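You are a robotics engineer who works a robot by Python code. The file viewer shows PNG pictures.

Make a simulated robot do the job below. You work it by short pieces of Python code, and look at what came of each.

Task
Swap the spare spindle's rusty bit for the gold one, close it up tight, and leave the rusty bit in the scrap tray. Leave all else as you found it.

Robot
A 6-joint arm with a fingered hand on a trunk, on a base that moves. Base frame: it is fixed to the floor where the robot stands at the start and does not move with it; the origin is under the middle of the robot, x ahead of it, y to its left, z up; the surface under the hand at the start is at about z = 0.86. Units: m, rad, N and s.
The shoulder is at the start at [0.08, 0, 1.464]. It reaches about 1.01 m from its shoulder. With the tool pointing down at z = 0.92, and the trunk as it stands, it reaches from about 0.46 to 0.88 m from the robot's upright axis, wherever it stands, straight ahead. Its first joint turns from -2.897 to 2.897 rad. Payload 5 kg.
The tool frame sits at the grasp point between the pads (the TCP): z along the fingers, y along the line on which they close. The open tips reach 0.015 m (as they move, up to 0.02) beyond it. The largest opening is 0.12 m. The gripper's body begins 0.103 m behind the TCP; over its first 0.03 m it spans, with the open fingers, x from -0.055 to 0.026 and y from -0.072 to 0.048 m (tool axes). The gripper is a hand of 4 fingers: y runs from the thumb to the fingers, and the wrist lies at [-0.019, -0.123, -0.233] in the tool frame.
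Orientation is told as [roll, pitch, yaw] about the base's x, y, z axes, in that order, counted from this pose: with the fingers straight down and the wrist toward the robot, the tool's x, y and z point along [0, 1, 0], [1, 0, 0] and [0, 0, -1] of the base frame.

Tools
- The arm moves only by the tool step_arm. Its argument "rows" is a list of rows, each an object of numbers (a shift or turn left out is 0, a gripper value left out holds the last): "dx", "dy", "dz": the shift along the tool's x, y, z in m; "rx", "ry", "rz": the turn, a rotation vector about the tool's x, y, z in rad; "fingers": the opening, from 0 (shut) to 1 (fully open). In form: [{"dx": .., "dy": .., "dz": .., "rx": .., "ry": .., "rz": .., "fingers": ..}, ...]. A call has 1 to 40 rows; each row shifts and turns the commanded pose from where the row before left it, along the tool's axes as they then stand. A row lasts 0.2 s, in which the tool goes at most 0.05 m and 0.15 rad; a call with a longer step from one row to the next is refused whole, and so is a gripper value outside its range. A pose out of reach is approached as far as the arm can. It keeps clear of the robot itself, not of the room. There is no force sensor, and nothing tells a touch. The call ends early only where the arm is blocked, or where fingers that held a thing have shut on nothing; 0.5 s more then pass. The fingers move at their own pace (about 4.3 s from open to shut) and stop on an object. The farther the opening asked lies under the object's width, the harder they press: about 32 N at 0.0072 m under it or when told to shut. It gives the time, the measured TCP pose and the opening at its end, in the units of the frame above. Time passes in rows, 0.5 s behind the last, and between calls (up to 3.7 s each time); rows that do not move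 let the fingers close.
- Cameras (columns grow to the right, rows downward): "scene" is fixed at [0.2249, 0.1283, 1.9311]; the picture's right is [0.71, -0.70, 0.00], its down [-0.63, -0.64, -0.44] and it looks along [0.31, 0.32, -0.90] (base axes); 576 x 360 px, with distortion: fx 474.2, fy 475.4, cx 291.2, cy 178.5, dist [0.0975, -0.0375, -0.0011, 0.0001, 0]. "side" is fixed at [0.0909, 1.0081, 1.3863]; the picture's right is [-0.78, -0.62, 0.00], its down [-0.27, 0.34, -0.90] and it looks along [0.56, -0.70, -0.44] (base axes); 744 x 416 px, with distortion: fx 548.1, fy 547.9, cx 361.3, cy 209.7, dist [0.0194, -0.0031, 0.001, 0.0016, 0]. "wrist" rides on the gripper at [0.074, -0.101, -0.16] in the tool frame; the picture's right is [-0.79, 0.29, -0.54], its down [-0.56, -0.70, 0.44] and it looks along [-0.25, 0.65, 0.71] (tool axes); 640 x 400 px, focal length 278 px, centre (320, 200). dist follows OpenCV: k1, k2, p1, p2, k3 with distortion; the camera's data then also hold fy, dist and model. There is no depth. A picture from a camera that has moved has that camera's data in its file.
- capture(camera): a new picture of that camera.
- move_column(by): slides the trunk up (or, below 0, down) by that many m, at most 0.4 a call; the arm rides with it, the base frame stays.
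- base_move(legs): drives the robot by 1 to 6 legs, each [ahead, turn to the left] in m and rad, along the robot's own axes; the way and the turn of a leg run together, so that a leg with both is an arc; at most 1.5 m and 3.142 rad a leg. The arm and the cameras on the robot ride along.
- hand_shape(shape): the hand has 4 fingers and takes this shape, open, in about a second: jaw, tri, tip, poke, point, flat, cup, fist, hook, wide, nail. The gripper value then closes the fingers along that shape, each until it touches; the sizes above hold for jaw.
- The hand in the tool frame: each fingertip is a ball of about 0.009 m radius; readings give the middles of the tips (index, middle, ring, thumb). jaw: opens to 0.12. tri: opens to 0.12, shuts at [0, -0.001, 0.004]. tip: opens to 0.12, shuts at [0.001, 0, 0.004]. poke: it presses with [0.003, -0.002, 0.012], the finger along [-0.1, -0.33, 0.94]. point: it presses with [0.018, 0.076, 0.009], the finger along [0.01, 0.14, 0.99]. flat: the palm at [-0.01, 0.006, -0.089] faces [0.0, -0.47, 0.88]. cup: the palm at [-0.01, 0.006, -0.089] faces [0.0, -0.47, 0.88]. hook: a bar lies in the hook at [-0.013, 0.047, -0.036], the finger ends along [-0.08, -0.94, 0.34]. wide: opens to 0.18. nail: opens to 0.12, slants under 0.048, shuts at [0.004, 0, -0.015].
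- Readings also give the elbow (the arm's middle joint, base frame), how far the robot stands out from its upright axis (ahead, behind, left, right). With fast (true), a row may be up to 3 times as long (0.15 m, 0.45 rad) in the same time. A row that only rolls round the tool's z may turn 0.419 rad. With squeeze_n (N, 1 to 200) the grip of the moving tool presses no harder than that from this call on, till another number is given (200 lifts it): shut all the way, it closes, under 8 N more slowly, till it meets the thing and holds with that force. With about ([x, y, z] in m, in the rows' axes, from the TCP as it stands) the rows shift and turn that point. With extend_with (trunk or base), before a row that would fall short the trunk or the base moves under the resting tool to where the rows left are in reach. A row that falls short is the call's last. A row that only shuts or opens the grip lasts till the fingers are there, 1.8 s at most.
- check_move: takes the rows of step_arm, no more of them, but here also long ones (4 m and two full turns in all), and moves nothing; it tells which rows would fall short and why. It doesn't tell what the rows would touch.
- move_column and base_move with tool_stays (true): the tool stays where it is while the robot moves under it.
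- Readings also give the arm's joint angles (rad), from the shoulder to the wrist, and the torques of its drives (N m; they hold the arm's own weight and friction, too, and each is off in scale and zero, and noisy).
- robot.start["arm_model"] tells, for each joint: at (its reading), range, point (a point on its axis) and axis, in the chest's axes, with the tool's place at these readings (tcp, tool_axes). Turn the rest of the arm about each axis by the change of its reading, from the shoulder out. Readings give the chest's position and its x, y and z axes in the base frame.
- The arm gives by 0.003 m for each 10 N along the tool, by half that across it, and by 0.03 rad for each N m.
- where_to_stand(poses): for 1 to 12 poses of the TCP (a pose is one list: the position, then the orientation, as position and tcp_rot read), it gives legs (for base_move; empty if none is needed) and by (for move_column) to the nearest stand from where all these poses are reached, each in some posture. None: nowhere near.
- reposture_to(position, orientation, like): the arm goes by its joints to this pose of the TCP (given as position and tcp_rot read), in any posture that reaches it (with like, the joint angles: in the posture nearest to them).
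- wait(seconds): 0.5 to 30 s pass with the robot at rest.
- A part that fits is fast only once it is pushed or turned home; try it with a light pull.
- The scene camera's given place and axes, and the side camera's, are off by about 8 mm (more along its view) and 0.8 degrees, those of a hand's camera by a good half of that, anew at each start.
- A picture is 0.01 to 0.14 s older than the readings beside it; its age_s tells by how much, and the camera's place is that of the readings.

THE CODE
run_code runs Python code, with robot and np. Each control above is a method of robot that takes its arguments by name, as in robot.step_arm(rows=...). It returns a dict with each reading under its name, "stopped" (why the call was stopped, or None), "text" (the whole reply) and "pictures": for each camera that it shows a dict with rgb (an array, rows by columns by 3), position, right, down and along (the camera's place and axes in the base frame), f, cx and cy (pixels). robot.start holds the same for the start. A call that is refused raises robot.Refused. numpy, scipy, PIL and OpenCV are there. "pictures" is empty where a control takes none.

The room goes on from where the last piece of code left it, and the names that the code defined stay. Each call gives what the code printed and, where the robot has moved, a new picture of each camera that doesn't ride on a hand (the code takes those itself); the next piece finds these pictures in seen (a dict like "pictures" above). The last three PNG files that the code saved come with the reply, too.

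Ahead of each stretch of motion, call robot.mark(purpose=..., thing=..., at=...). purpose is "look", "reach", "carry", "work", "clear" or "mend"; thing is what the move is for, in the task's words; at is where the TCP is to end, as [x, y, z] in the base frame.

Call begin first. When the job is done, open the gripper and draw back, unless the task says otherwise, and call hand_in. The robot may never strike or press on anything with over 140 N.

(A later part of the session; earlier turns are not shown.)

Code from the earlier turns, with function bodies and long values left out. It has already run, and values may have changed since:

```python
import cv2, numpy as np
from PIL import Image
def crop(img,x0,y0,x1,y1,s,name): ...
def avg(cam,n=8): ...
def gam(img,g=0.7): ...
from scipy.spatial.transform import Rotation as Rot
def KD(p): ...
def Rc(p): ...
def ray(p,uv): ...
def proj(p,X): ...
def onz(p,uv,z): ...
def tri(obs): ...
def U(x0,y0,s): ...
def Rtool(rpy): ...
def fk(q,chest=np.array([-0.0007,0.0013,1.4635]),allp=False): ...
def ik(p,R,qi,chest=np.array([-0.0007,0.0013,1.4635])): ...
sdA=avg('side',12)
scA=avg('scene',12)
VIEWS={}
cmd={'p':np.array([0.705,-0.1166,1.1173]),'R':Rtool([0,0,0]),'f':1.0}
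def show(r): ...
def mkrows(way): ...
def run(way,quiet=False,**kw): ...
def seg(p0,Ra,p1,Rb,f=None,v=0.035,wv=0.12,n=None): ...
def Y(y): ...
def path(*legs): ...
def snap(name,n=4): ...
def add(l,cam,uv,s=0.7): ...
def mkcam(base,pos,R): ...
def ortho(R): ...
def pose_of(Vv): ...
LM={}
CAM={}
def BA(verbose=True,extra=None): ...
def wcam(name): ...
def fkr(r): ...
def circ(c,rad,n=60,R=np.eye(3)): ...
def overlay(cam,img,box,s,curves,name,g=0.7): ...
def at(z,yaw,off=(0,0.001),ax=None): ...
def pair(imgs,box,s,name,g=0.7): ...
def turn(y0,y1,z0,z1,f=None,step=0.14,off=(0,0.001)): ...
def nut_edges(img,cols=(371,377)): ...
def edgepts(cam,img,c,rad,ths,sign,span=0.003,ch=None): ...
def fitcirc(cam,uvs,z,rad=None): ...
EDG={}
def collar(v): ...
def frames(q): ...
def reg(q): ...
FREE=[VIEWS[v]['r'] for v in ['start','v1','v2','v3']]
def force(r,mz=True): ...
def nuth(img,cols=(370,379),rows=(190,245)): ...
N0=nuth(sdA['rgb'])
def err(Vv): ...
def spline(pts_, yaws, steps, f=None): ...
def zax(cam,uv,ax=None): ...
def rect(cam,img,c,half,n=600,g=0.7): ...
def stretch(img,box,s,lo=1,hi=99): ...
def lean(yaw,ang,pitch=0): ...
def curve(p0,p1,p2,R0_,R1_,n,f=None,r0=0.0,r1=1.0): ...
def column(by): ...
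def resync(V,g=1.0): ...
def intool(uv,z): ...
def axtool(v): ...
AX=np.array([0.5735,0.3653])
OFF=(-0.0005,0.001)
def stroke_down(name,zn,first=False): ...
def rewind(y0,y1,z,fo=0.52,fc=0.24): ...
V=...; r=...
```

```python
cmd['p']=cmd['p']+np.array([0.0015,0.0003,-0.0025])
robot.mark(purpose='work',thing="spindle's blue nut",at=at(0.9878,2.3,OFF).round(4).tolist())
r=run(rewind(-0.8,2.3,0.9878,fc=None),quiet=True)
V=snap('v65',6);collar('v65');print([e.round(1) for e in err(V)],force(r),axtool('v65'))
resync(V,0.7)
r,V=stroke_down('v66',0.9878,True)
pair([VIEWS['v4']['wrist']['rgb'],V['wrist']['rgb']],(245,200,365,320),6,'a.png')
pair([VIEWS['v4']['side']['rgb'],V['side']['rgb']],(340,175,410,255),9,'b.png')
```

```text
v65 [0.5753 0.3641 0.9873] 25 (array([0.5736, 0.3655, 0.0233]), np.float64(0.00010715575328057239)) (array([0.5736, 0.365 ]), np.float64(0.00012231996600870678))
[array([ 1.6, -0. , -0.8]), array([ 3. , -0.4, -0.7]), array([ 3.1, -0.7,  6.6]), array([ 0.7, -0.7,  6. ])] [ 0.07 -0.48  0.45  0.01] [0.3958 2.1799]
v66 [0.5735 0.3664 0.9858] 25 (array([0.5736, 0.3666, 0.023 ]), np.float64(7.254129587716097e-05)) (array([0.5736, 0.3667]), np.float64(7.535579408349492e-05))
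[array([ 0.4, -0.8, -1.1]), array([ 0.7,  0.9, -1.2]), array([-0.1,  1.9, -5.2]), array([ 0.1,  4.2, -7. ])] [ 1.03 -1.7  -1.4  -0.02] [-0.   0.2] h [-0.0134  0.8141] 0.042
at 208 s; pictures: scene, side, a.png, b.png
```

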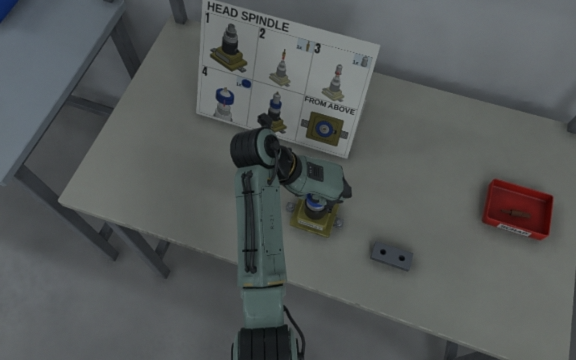

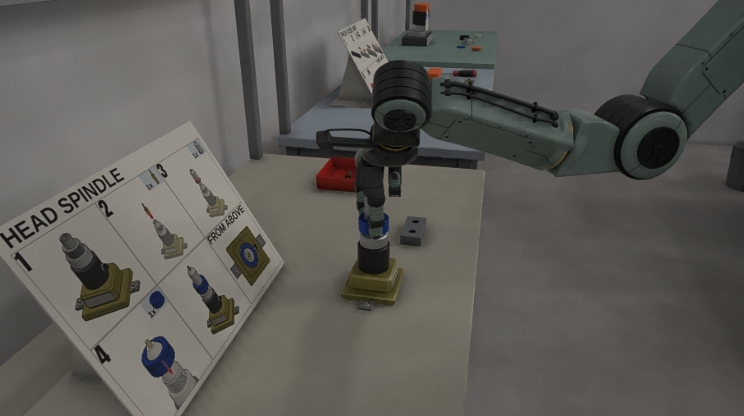

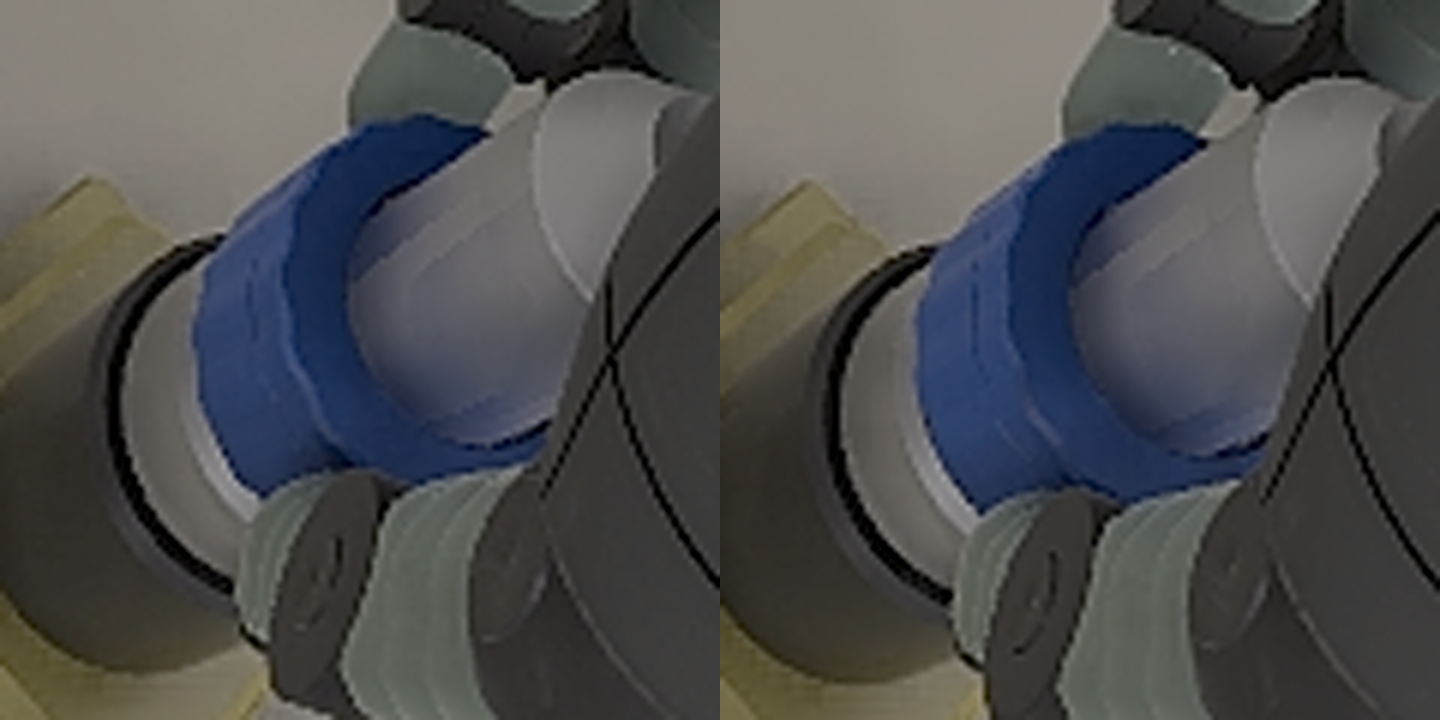

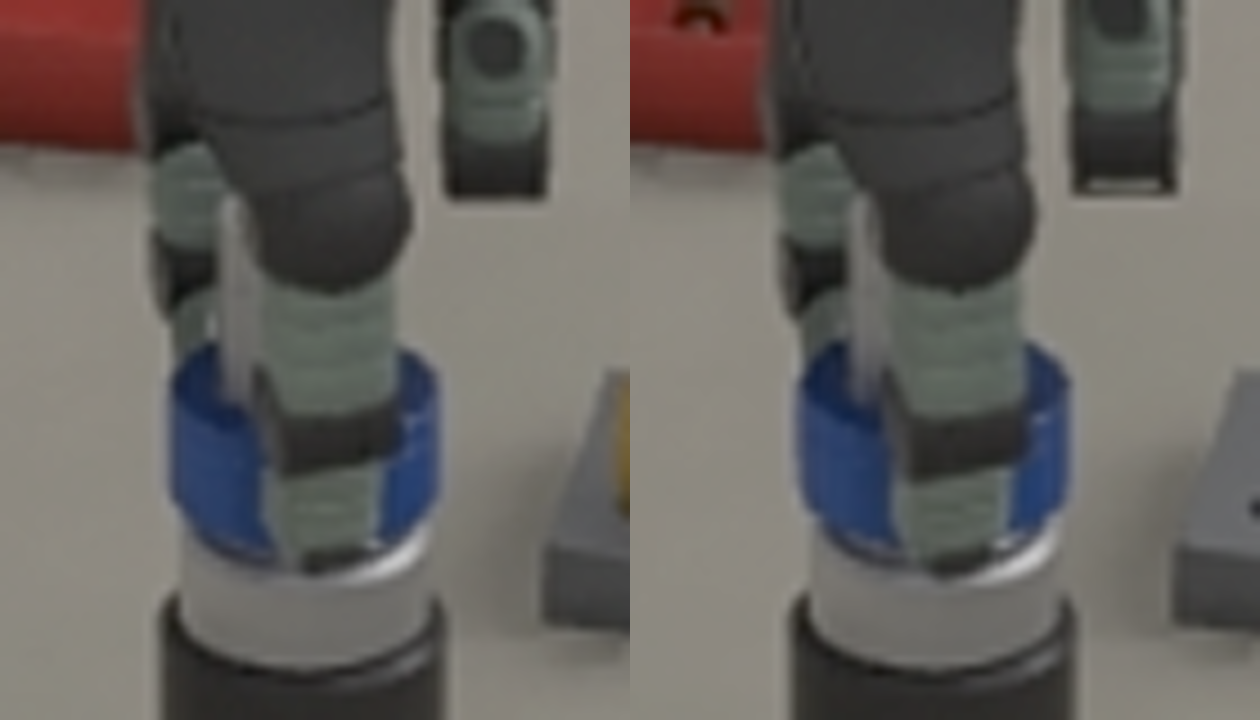

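```python
blue=lambda im: im[...,2]-im[...,0]
def ribs(v,z,N=None,arc=(-0.75,0.75),cam=None,c=None):
    cm=wcam(v) if cam is None else cam
    A_=fitcirc(cm,EDG[v],0.946,0.0232)[0][:2] if c is None else c
    d=cm['position'][:2]-A_;a0=np.arctan2(d[1],d[0])
    e=edgepts(cm,VIEWS[v]['wrist']['rgb'],[*A_,z],0.0243,a0+np.linspace(*arc,int(80*(arc[1]-arc[0]))),-1,ch=blue)
    Pp=np.array([onz(cm,u,z)[:2] for u in e])-A_;th=np.unwrap(np.arctan2(Pp[:,1],Pp[:,0]));rr=np.linalg.norm(Pp,axis=1)
    out=[]
    for n in ([N] if N else range(12,26)):
        M=np.c_[np.cos(n*th),np.sin(n*th),np.ones_like(th),np.cos(th),np.sin(th)];x=np.linalg.lstsq(M,rr,rcond=None)[0]
        out.append((n,round(1000*np.hypot(*x[:2]),3),round(np.degrees(np.arctan2(x[1],x[0])/n)%(360/n),1)))
    return out
print(max(ribs('v1',0.993,arc=(-3.14,3.14),cam=CAM['v1'],c=LM['rtip'][:2]),key=lambda o:o[1]))
NR=max(ribs('v1',0.993,arc=(-3.14,3.14),cam=CAM['v1'],c=LM['rtip'][:2]),key=lambda o:o[1])[0]
for v in ['v3','v4','v5','v66']: print(v,ribs(v,0.9708,NR,arc=(-0.9,0.4)))
robot.mark(purpose='work',thing="spindle's blue nut",at=at(0.9865,0.3,OFF).round(4).tolist())
cmd['p']=cmd['p']+np.array([0.0004,-0.0003,-0.0008])
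r=run(rewind(-0.8,2.3,0.9872,fc=0.15),quiet=True,squeeze_n=200)
V=snap('v67',6);collar('v67');print([e.round(1) for e in err(V)],force(r),axtool('v67'),ribs('v67',0.971,NR,arc=(-0.9,0.4)))
r=run(turn(2.3,0.7,0.9872,0.9866,off=OFF,step=0.148))
V=snap('v68',8);collar('v68');print([e.round(1) for e in err(V)],force(r),axtool('v68'),ribs('v68',0.9708,NR,arc=(-0.9,0.4)),(N0-nuth(V['side']['rgb']))*1.77)
pair([VIEWS['v67']['wrist']['rgb'],V['wrist']['rgb']],(245,200,365,320),6,'a.png')
pair([sdA['rgb'],V['side']['rgb']],(340,175,410,255),9,'b.png')
```

```text
(18, np.float64(0.307), np.float64(7.3))
v3 [(18, np.float64(0.293), np.float64(7.7))]
v4 [(18, np.float64(0.261), np.float64(7.5))]
v5 [(18, np.float64(0.232), np.float64(13.7))]
v66 [(18, np.float64(0.179), np.float64(17.8))]
v67 [0.573  0.3637 0.9868] 25 (array([0.5737, 0.3659, 0.0236]), np.float64(0.0004502966971093058)) (array([0.5736, 0.365 ]), np.float64(0.0004923557050943543))
[array([-1. , -0.9, -0.9]), array([-1.4, -0.6, -0.4]), array([ 1.1,  0.1, -7. ]), array([ 0.7,  0.7, -6. ])] [ 0.95  1.82 -0.41 -0.03] [-1.6387  0.8517] [(18, np.float64(0.194), np.float64(18.7))]
t 216.7 stopped None pos [0.573, 0.3656, 0.9866] rot [0.0, -0.004, 0.697] w 0.0381
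  cmd [0.5724 0.365  0.9866] [0.  0.  0.7] tips [[0.0112, 0.0279, 0.0048], [-0.0105, 0.03, 0.0047], [-0.033, -0.0049, -0.0787], [0.0006, -0.0307, 0.0024]]
  q [-0.585, 0.342, 0.0, 1.717, 0.07, -1.412, -0.101] tau [3.69, 19.81, 0.57, 12.27, -1.29, 1.08, 0.04] chest [-0.0002, 0.0008, 1.4638]
v68 [0.5724 0.3656 0.9865] 25 (array([0.5737, 0.3648, 0.0232]), np.float64(0.00011215922467051252)) (array([0.5733, 0.3648]), np.float64(0.0001223452299056528))
[array([-0.5,  1.1, -0.4]), array([0.6, 0.6, 0. ]), array([ 3.7, -3.3, -1.6]), array([ 2.6, -3.1, -3. ])] [ 1.75 -5.78  2.49 -0.11] [-1.4577  0.4246] [(18, np.float64(0.305), np.float64(9.2))] [-0.3396  0.1492]
at 217 s; pictures: scene, side, a.png, b.png
```

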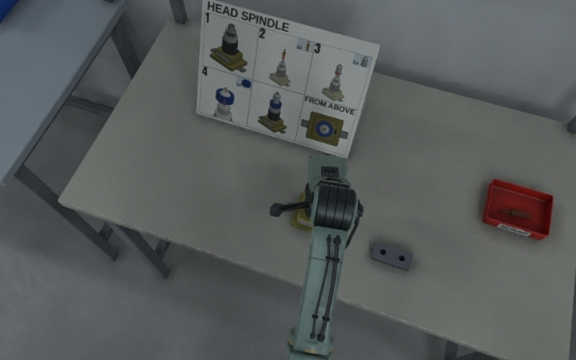

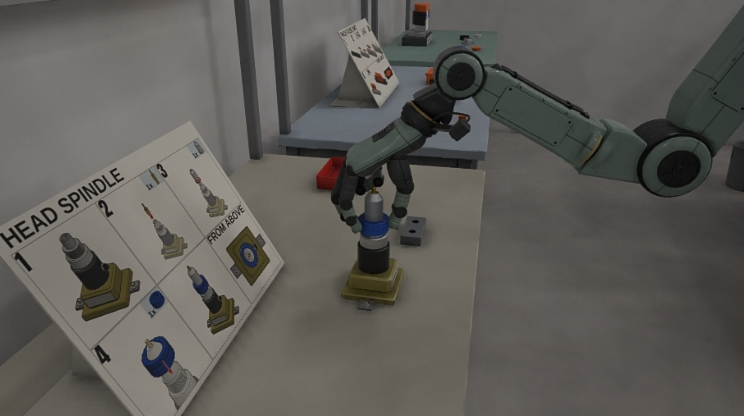

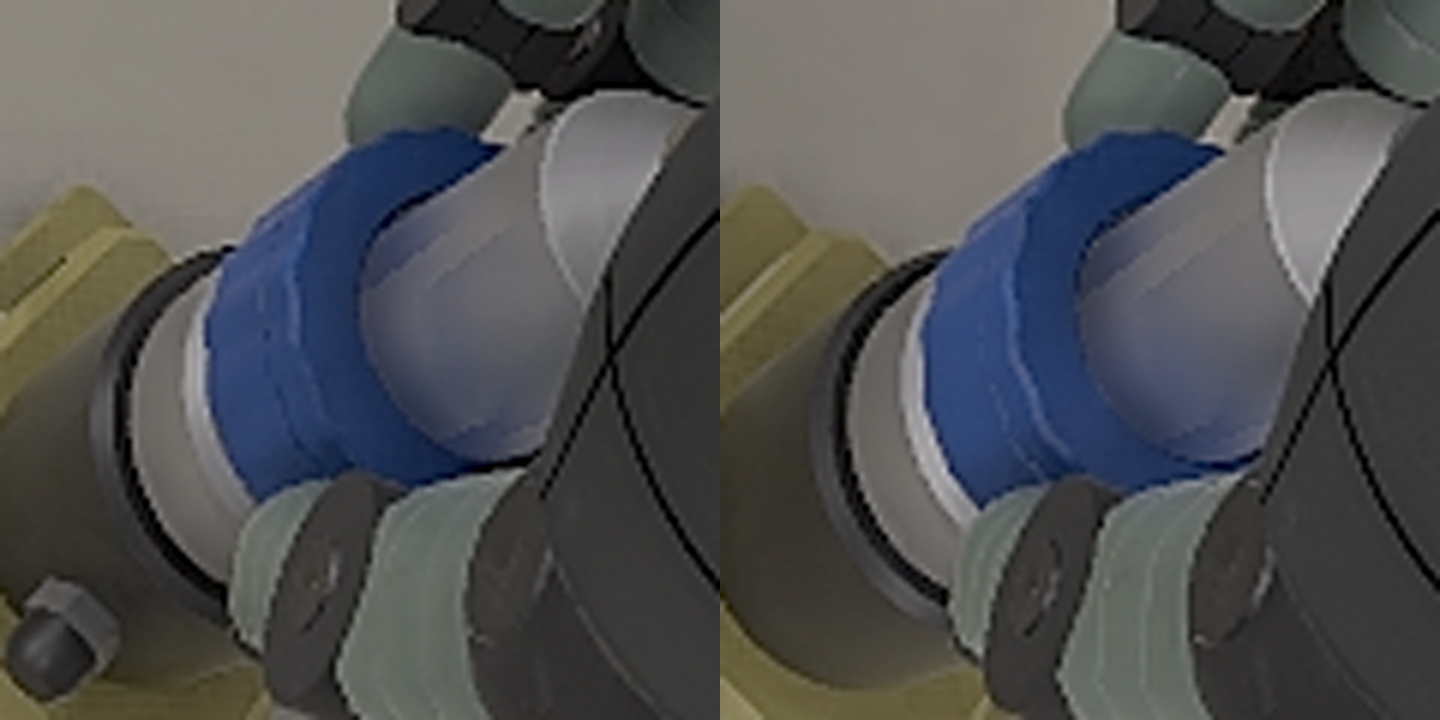

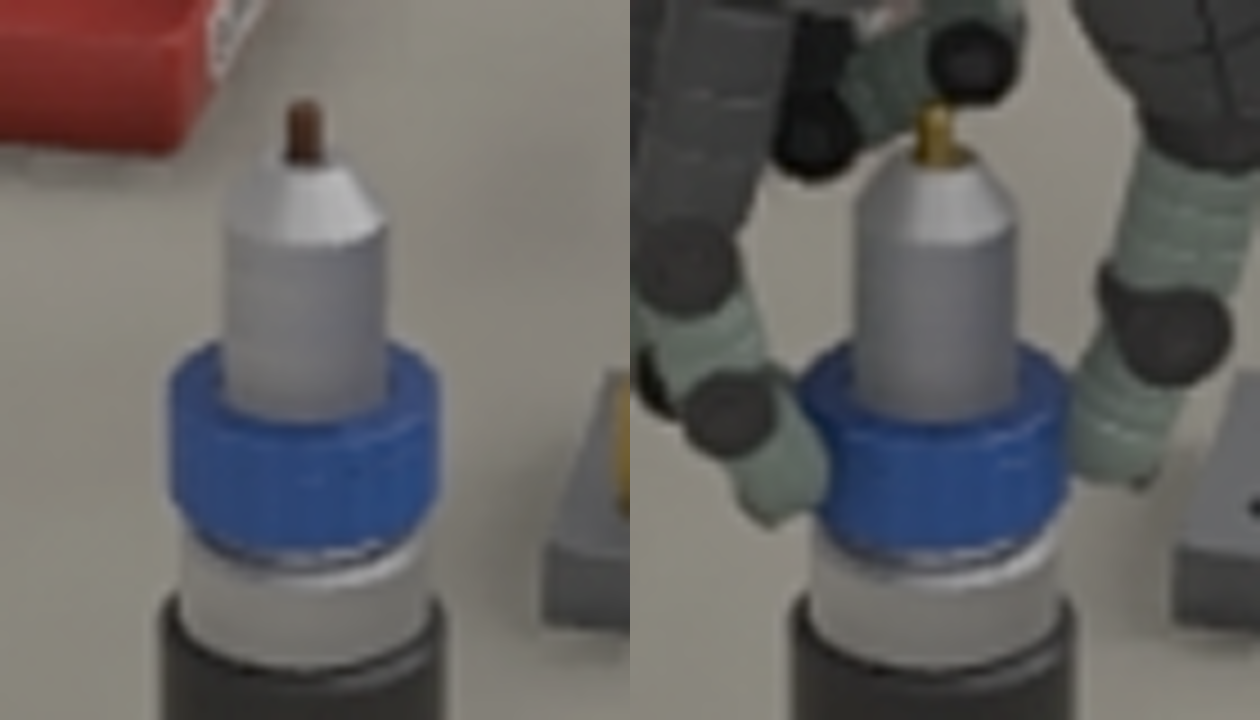

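```python
cmd['p']=cmd['p']+np.array([0.0003,-0.001,0])
yw=0.7
def tighten(dy,name):
    global yw
    r=run(turn(yw,yw-dy,0.9865,0.9865,off=OFF,step=0.08),quiet=True);yw-=dy
    V=snap(name,8);collar(name)
    print('  yaw',round(yw,2),r['tcp_rot'],[e.round(1) for e in err(V)],force(r),ribs(name,0.9708,NR,arc=(-0.9,0.4)),((N0-nuth(V['side']['rgb']))*1.77).round(2),r['fingertips'],r['joint torques'])
    return r,V
r,V=tighten(0.24,'v69')
```

```text
v69 [0.5723 0.367  0.9864] 25 (array([0.5738, 0.3649, 0.0232]), np.float64(0.00010121509777896265)) (array([0.5734, 0.365 ]), np.float64(0.00011562602137798916))
  yaw 0.46 [0.006, 0.001, 0.46] [array([-0.3,  2.3,  0.3]), array([-0.1,  2.8, -0.7]), array([ 3.1,  2.5, -0.9]), array([ 4.9,  3.6, -0. ])] [ 2.78 -2.92  0.5  -0.2 ] [(18, np.float64(0.248), np.float64(19.5))] [-0.66  0.09] [[0.0121, 0.0269, 0.0045], [-0.0105, 0.03, 0.0047], [-0.0341, -0.0056, -0.0781], [-0.002, -0.0315, 0.0027]] [2.49, 19.6, 0.35, 11.65, -1.5, 1.33, 0.22]
at 218 s; pictures: scene, side
```

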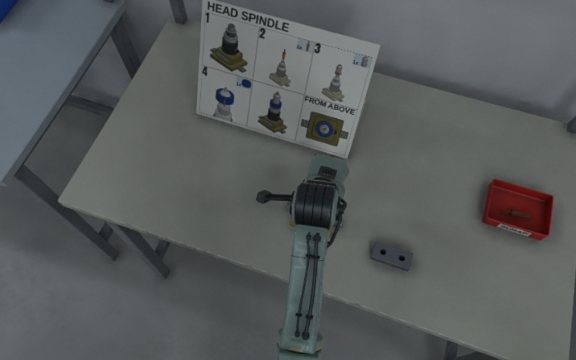

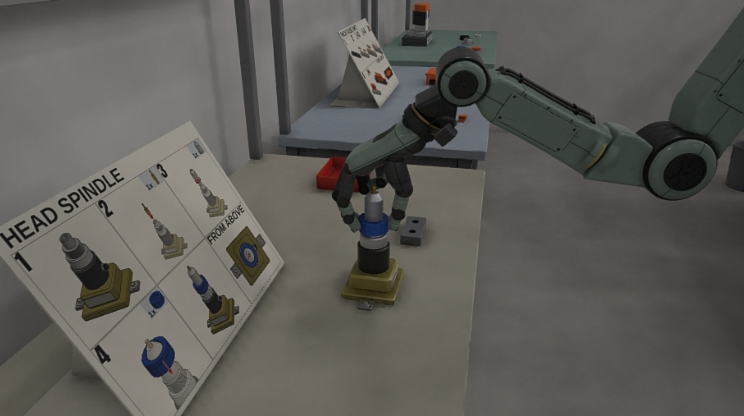

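```python
r,V=tighten(0.24,'v70')
pair([VIEWS['v69']['wrist']['rgb'],V['wrist']['rgb']],(245,200,365,320),6,'a.png')
```

```text
v70 [0.5728 0.3671 0.9863] 25 (array([0.5738, 0.3647, 0.0232]), np.float64(0.00011866616186179636)) (array([0.5734, 0.365 ]), np.float64(0.00012982290018416888))
  yaw 0.22 [0.0, -0.009, 0.228] [array([ 0.2,  1.5, -0.9]), array([0.8, 3.1, 0.2]), array([ 1.7, -5.7,  7.4]), array([ 2. , -8.8,  8. ])] [ 0.96 -4.69  0.04 -0.34] [(18, np.float64(0.263), np.float64(6.4))] [-0.92 -0.01] [[0.0121, 0.0269, 0.0045], [-0.0105, 0.03, 0.0047], [-0.0341, -0.0056, -0.0781], [-0.0011, -0.0312, 0.0032]] [3.01, 18.85, 0.73, 10.61, -1.9, 0.37, 0.26]
at 219 s; pictures: scene, side, a.png
```

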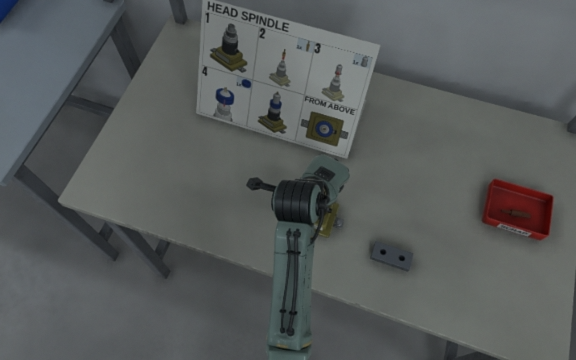

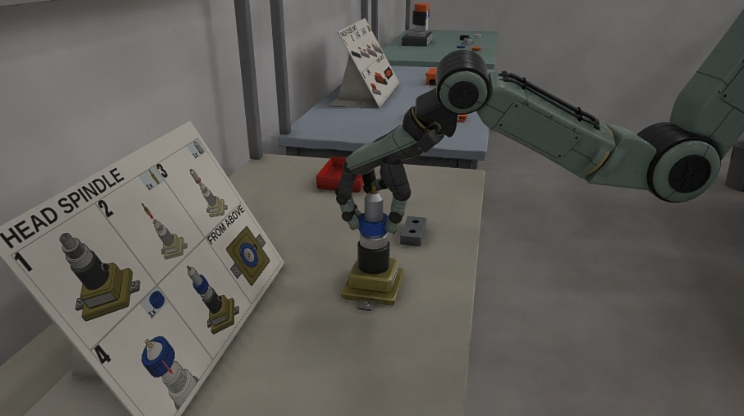

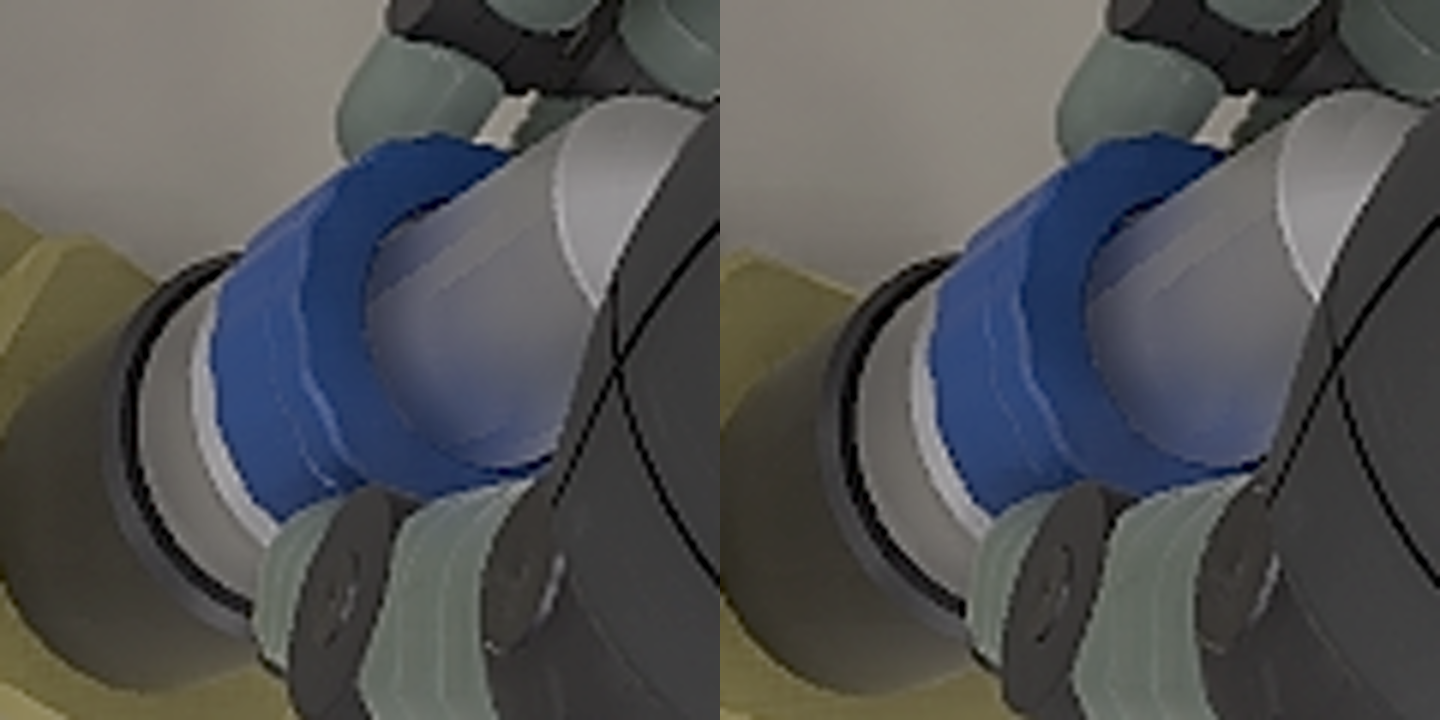

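```python
cmd['p']=cmd['p']+np.array([0.0002,-0.0005,0])
r,V=tighten(0.16,'v71')
pair([VIEWS['v70']['wrist']['rgb'],V['wrist']['rgb']],(245,200,365,320),6,'a.png')
```

```text
v71 [0.5722 0.3683 0.9863] 25 (array([0.5733, 0.3626, 0.0232]), np.float64(0.00010464482937533101)) (array([0.5729, 0.363 ]), np.float64(0.00011535463975525915))
  yaw 0.06 [0.0, -0.004, 0.077] [array([-0.6,  4. , -0.1]), array([-0.3,  3.6, -0.5]), array([ 1.9, -5. , 16.9]), array([ 0.3, -4. , 17. ])] [-1.61 -8.44  0.9  -0.77] [(18, np.float64(0.131), np.float64(0.9))] [-0.65 -0.06] [[0.0109, 0.0264, 0.0039], [-0.0118, 0.0308, 0.0049], [-0.0341, -0.0056, -0.0781], [-0.0028, -0.0302, 0.003]] [4.21, 16.51, 0.13, 11.01, -2.79, -0.7, 0.44]
at 220 s; pictures: scene, side, a.png
```

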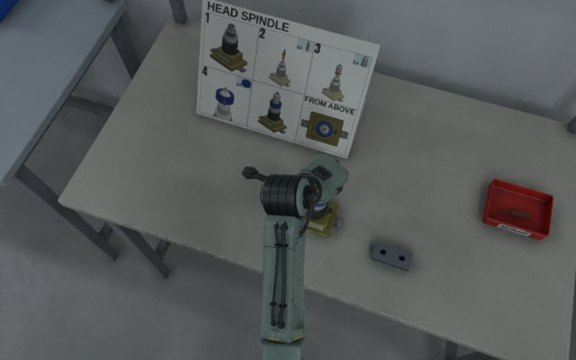

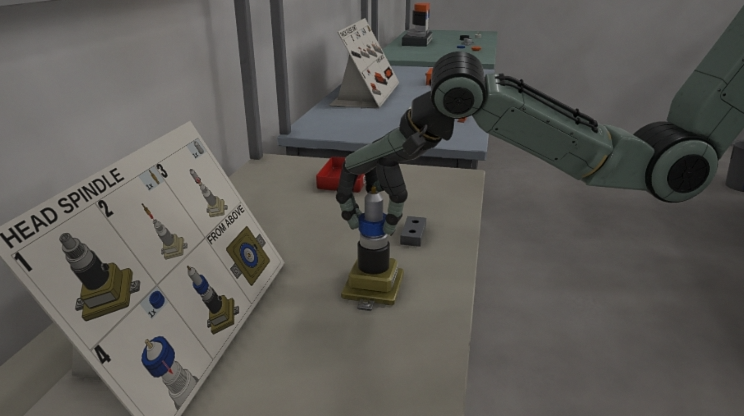

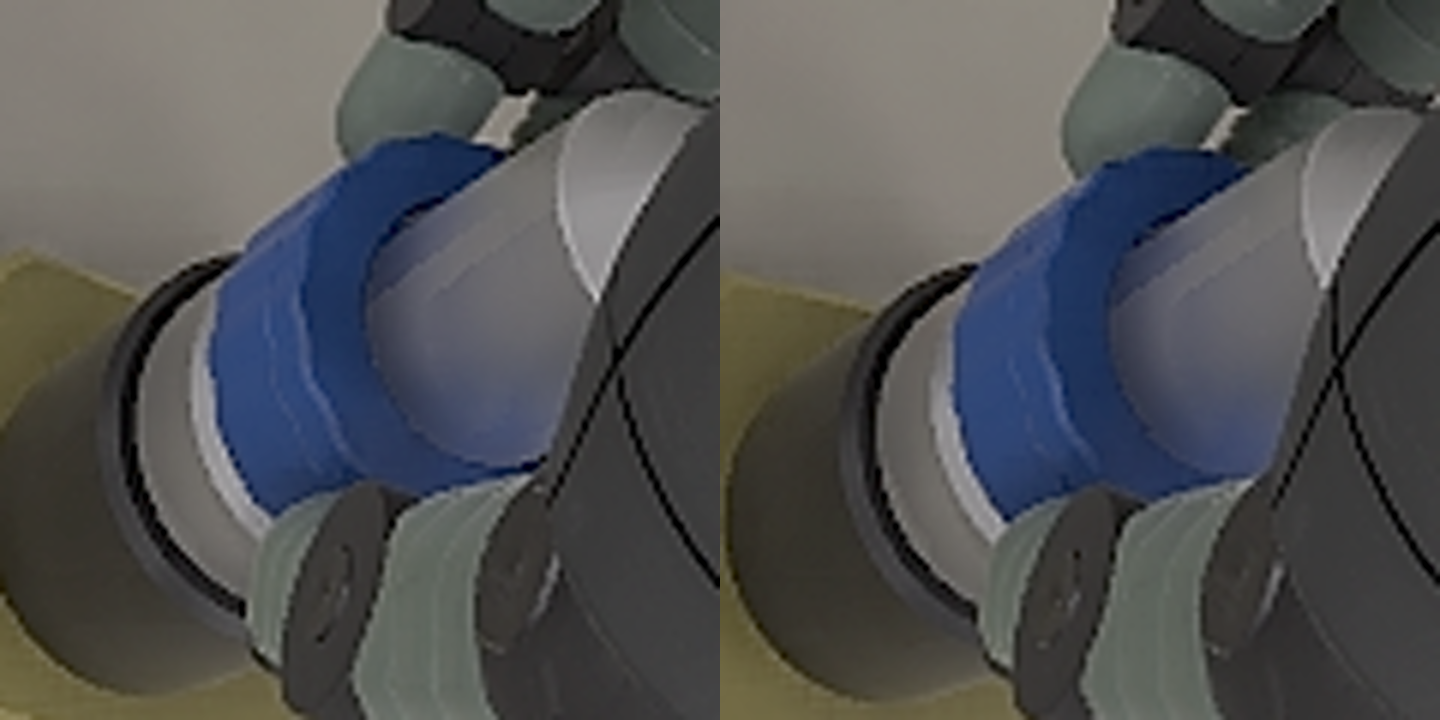

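```python
for v in ['v3','v4','v68','v69','v70','v71']:
    print(v,[ribs(v,0.9708,NR,arc=a_)[0][1:] for a_ in [(-0.95,0.1),(-0.85,0.2),(-1.05,0.0)]])
ims=[]
for v in ['v4','v69','v70','v71']:
    cm=wcam(v);A_=fitcirc(cm,EDG[v],0.946,0.0232)[0][:2]
    ims.append(rect(cm,VIEWS[v]['wrist']['rgb'],[*A_,0.9932],0.036,n=480))
Image.fromarray(np.hstack(ims)).save('a.png')
Image.fromarray(np.vstack([cv2.resize(np.clip((i[222:238,358:390,2].astype(float)-55)*6,0,255).astype(np.uint8),None,fx=16,fy=12,interpolation=cv2.INTER_CUBIC) for i in [sdA['rgb']]+[VIEWS[v]['side']['rgb'] for v in ['v68','v69','v70','v71']]])).save('b.png')
```

```text
v3 [(np.float64(0.28), np.float64(8.0)), (np.float64(0.289), np.float64(7.8)), (np.float64(0.28), np.float64(7.9))]
v4 [(np.float64(0.27), np.float64(7.3)), (np.float64(0.268), np.float64(7.4)), (np.float64(0.282), np.float64(7.2))]
v68 [(np.float64(0.234), np.float64(8.0)), (np.float64(0.238), np.float64(8.2)), (np.float64(0.255), np.float64(8.0))]
v69 [(np.float64(0.189), np.float64(19.3)), (np.float64(0.201), np.float64(19.1)), (np.float64(0.205), np.float64(19.8))]
v70 [(np.float64(0.237), np.float64(6.6)), (np.float64(0.235), np.float64(6.5)), (np.float64(0.239), np.float64(6.8))]
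v71 [(np.float64(0.239), np.float64(5.6)), (np.float64(0.222), np.float64(5.8)), (np.float64(0.256), np.float64(5.5))]
at 220 s; pictures: a.png, b.png
```

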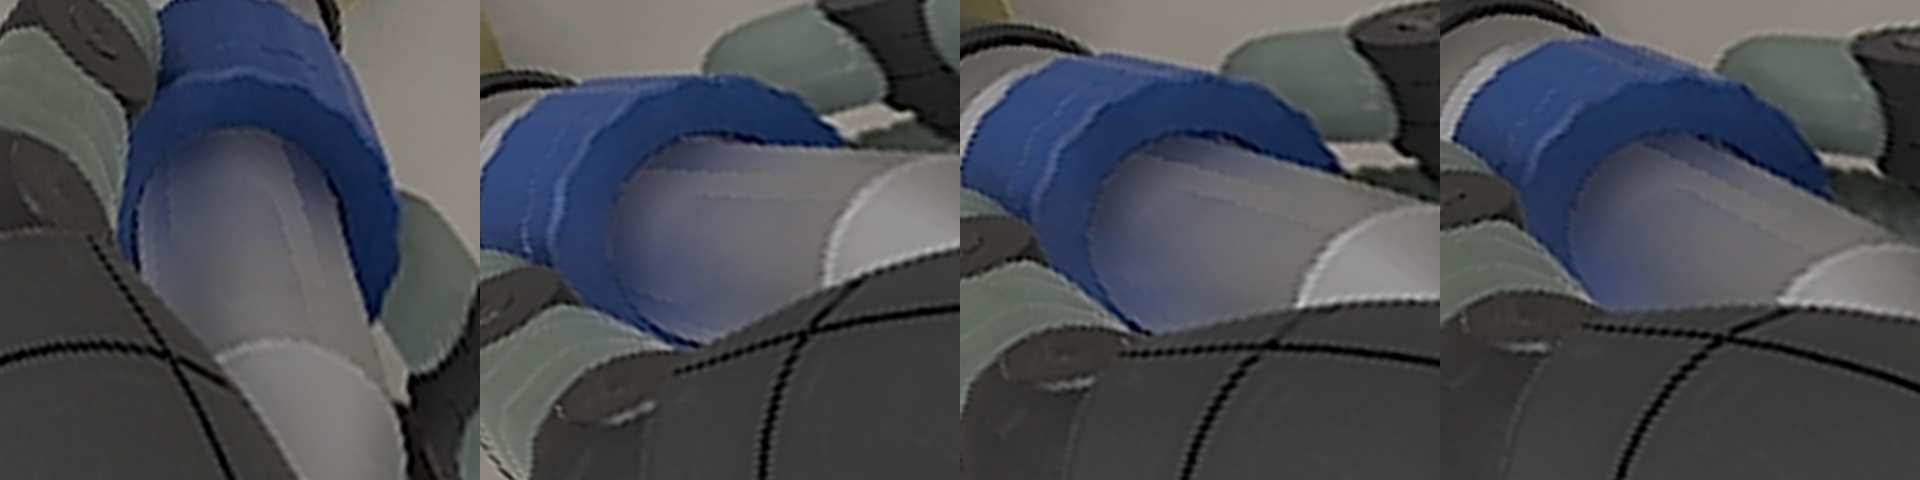

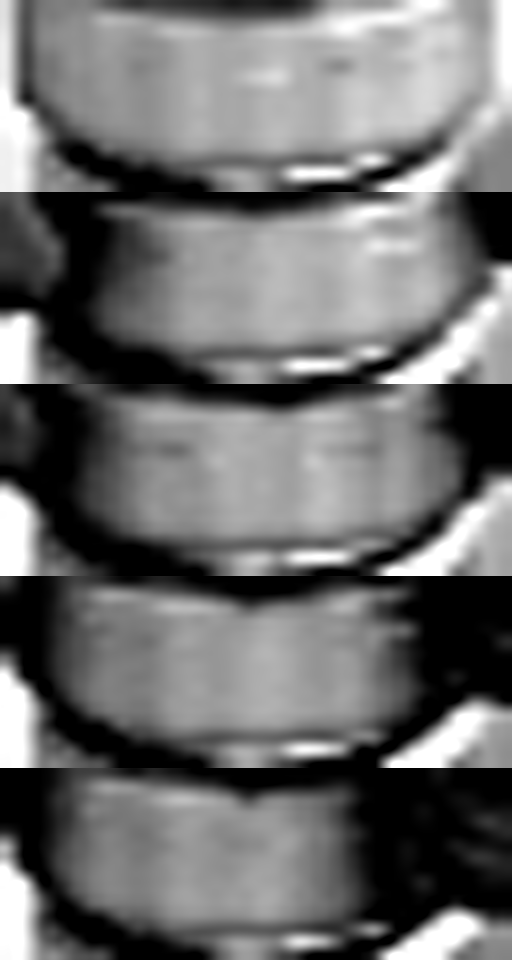

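```python
end=np.array([0.535,0.27,1.16])
robot.mark(purpose='clear',thing="spindle's blue nut",at=end.tolist())
r=run([(cmd['p'],cmd['R'],0.6)],quiet=True)
V=snap('v72',8);collar('v72');print(err(V),force(r),axtool('v72'),ribs('v72',0.9708,NR,arc=(-0.95,0.1)));resync(V,0.9)
way=spline([cmd['p'],np.r_[AX,1.13],end],(0.06,0.3),dict(r=[(0.055,0.05)],v=(0.012,0.035,0.012),ys=(0.08,0)))
way=[(p,R,0.9) for p,R,f in way]
print(robot.check_move(rows=mkrows(way))['text'])
r=run(way)
V=snap('v73',12);print((N0-nuth(V['side']['rgb']))*1.77)
pair([sdA['rgb'],V['side']['rgb']],(335,178,435,315),8,'a.png')
pair([scA['rgb'],V['scene']['rgb']],(170,0,576,300),2,'b.png')
crop(gam(V['wrist']['rgb']),0,0,640,400,2,'c.png')
```

```text
v72 [0.572  0.3663 0.9858] 25 (array([0.5734, 0.3651, 0.023 ]), np.float64(9.282340430206023e-05)) (array([0.5732, 0.3652]), np.float64(9.796819188310407e-05))
(array([-0.8981,  1.5378, -0.7873]), array([-0.3718,  0.1609, -1.2   ]), array([-2.8574, -0.1454, -1.8879]), array([-3.9929, -0.2379, -1.    ])) [-0.1  -0.23  0.1   0.01] [-1.4352  1.3821] [(18, np.float64(0.308), np.float64(5.7))]
every row is in reach
fingertips at the last pose, as now bent (base frame): [[0.575, 0.294, 1.155], [0.583, 0.273, 1.155], [0.537, 0.236, 1.226], [0.492, 0.257, 1.157]]
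t 224.0 stopped None pos [0.536, 0.2709, 1.1596] rot [-0.002, 0.0, 0.297] w 0.1084
  cmd [0.535 0.27  1.16 ] [0.  0.  0.3] tips [[0.0109, 0.0631, 0.0047], [-0.0108, 0.0631, 0.0049], [-0.0327, -0.0091, -0.0651], [0.0003, -0.0649, 0.0029]]
  q [-0.562, 0.443, 0.0, 2.201, -0.178, -2.011, 0.136] tau [0.27, 18.8, 0.46, 7.74, -0.27, 1.04, 0.15] chest [0.0005, -0.0001, 1.4631]
[-0.0435  0.0068]
at 224 s; pictures: scene, side, a.png, b.png, c.png
```

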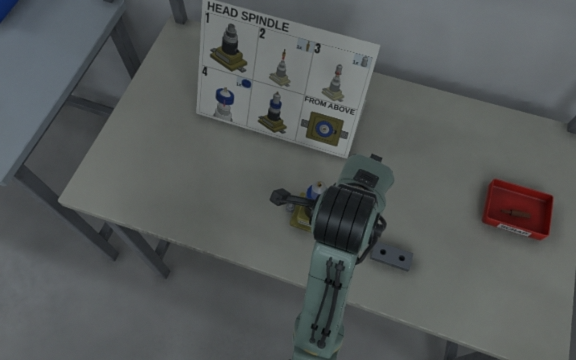

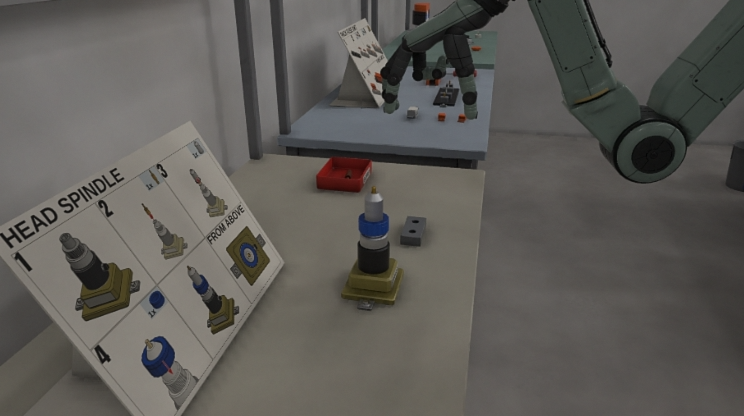

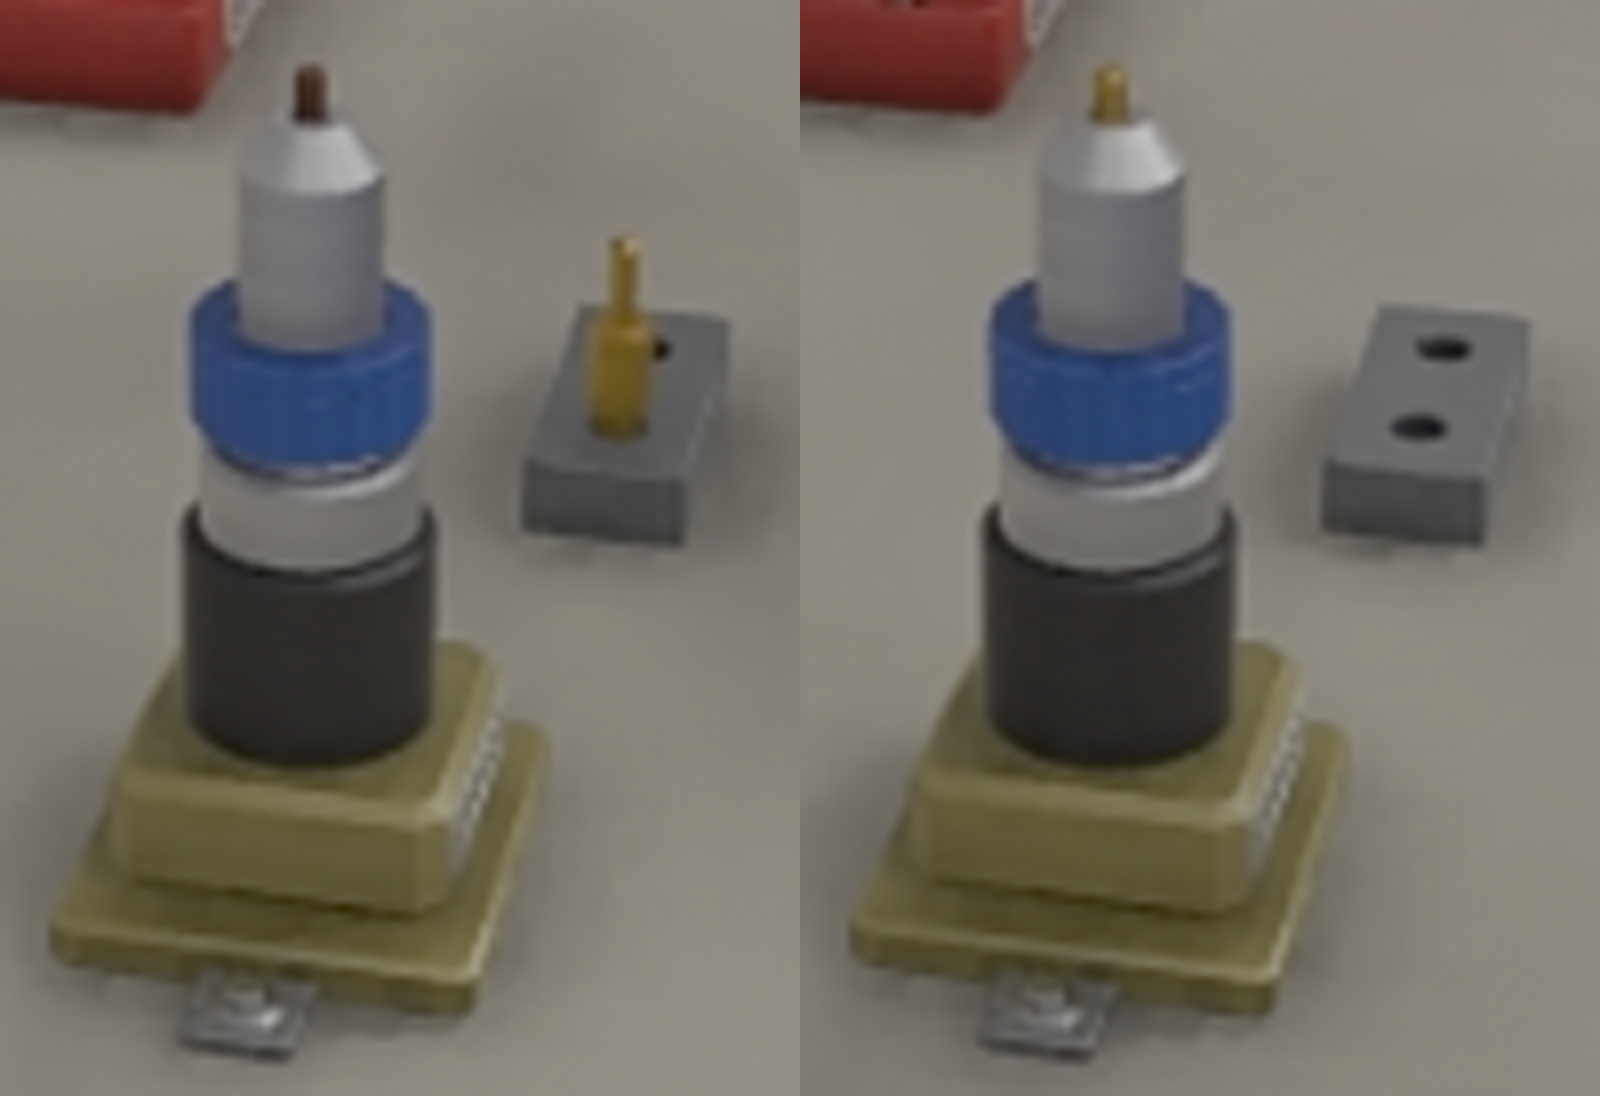

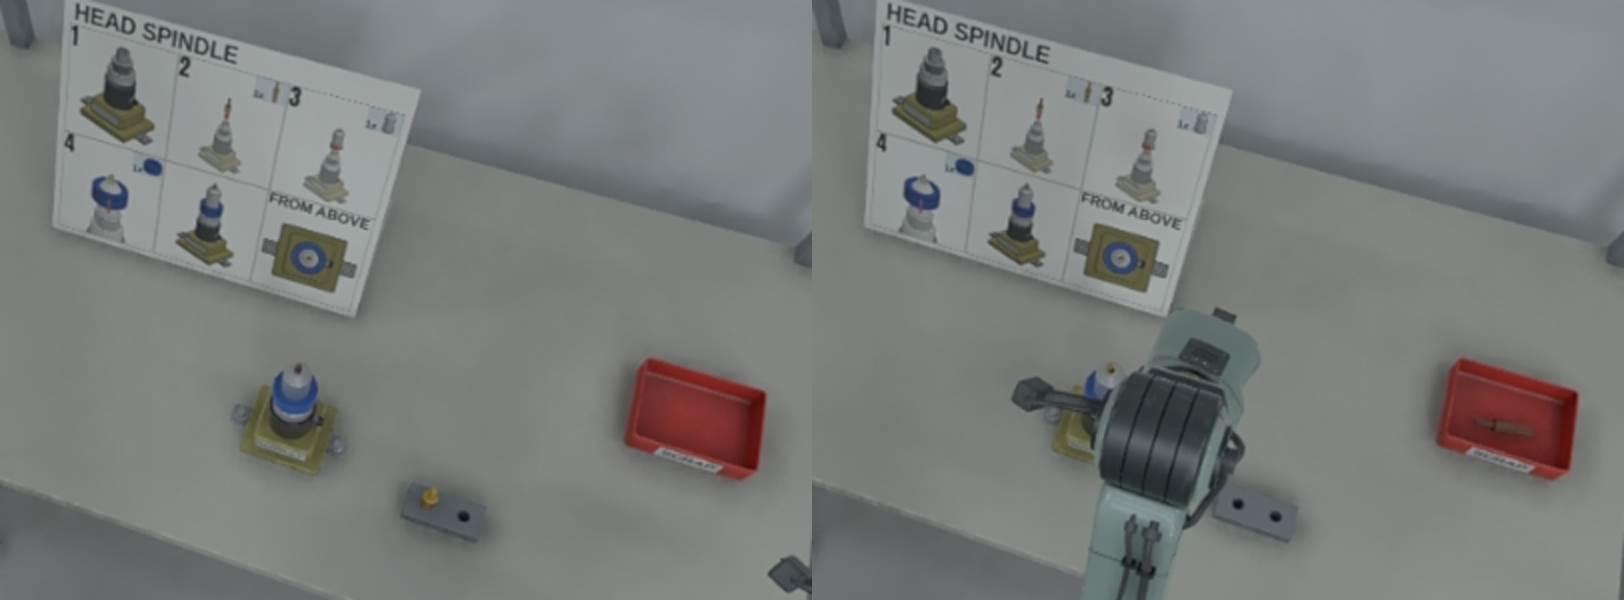

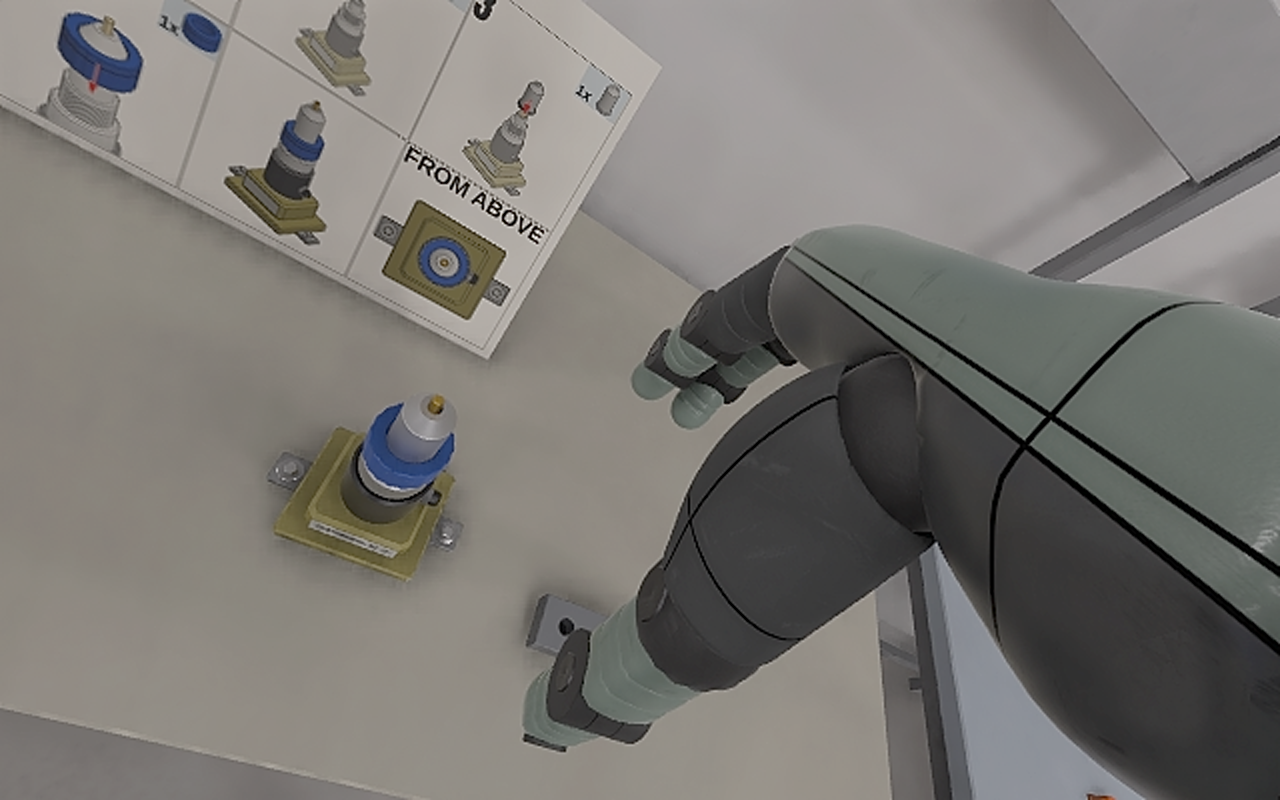

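Request:
hand_in()

```text
Handed in.
```

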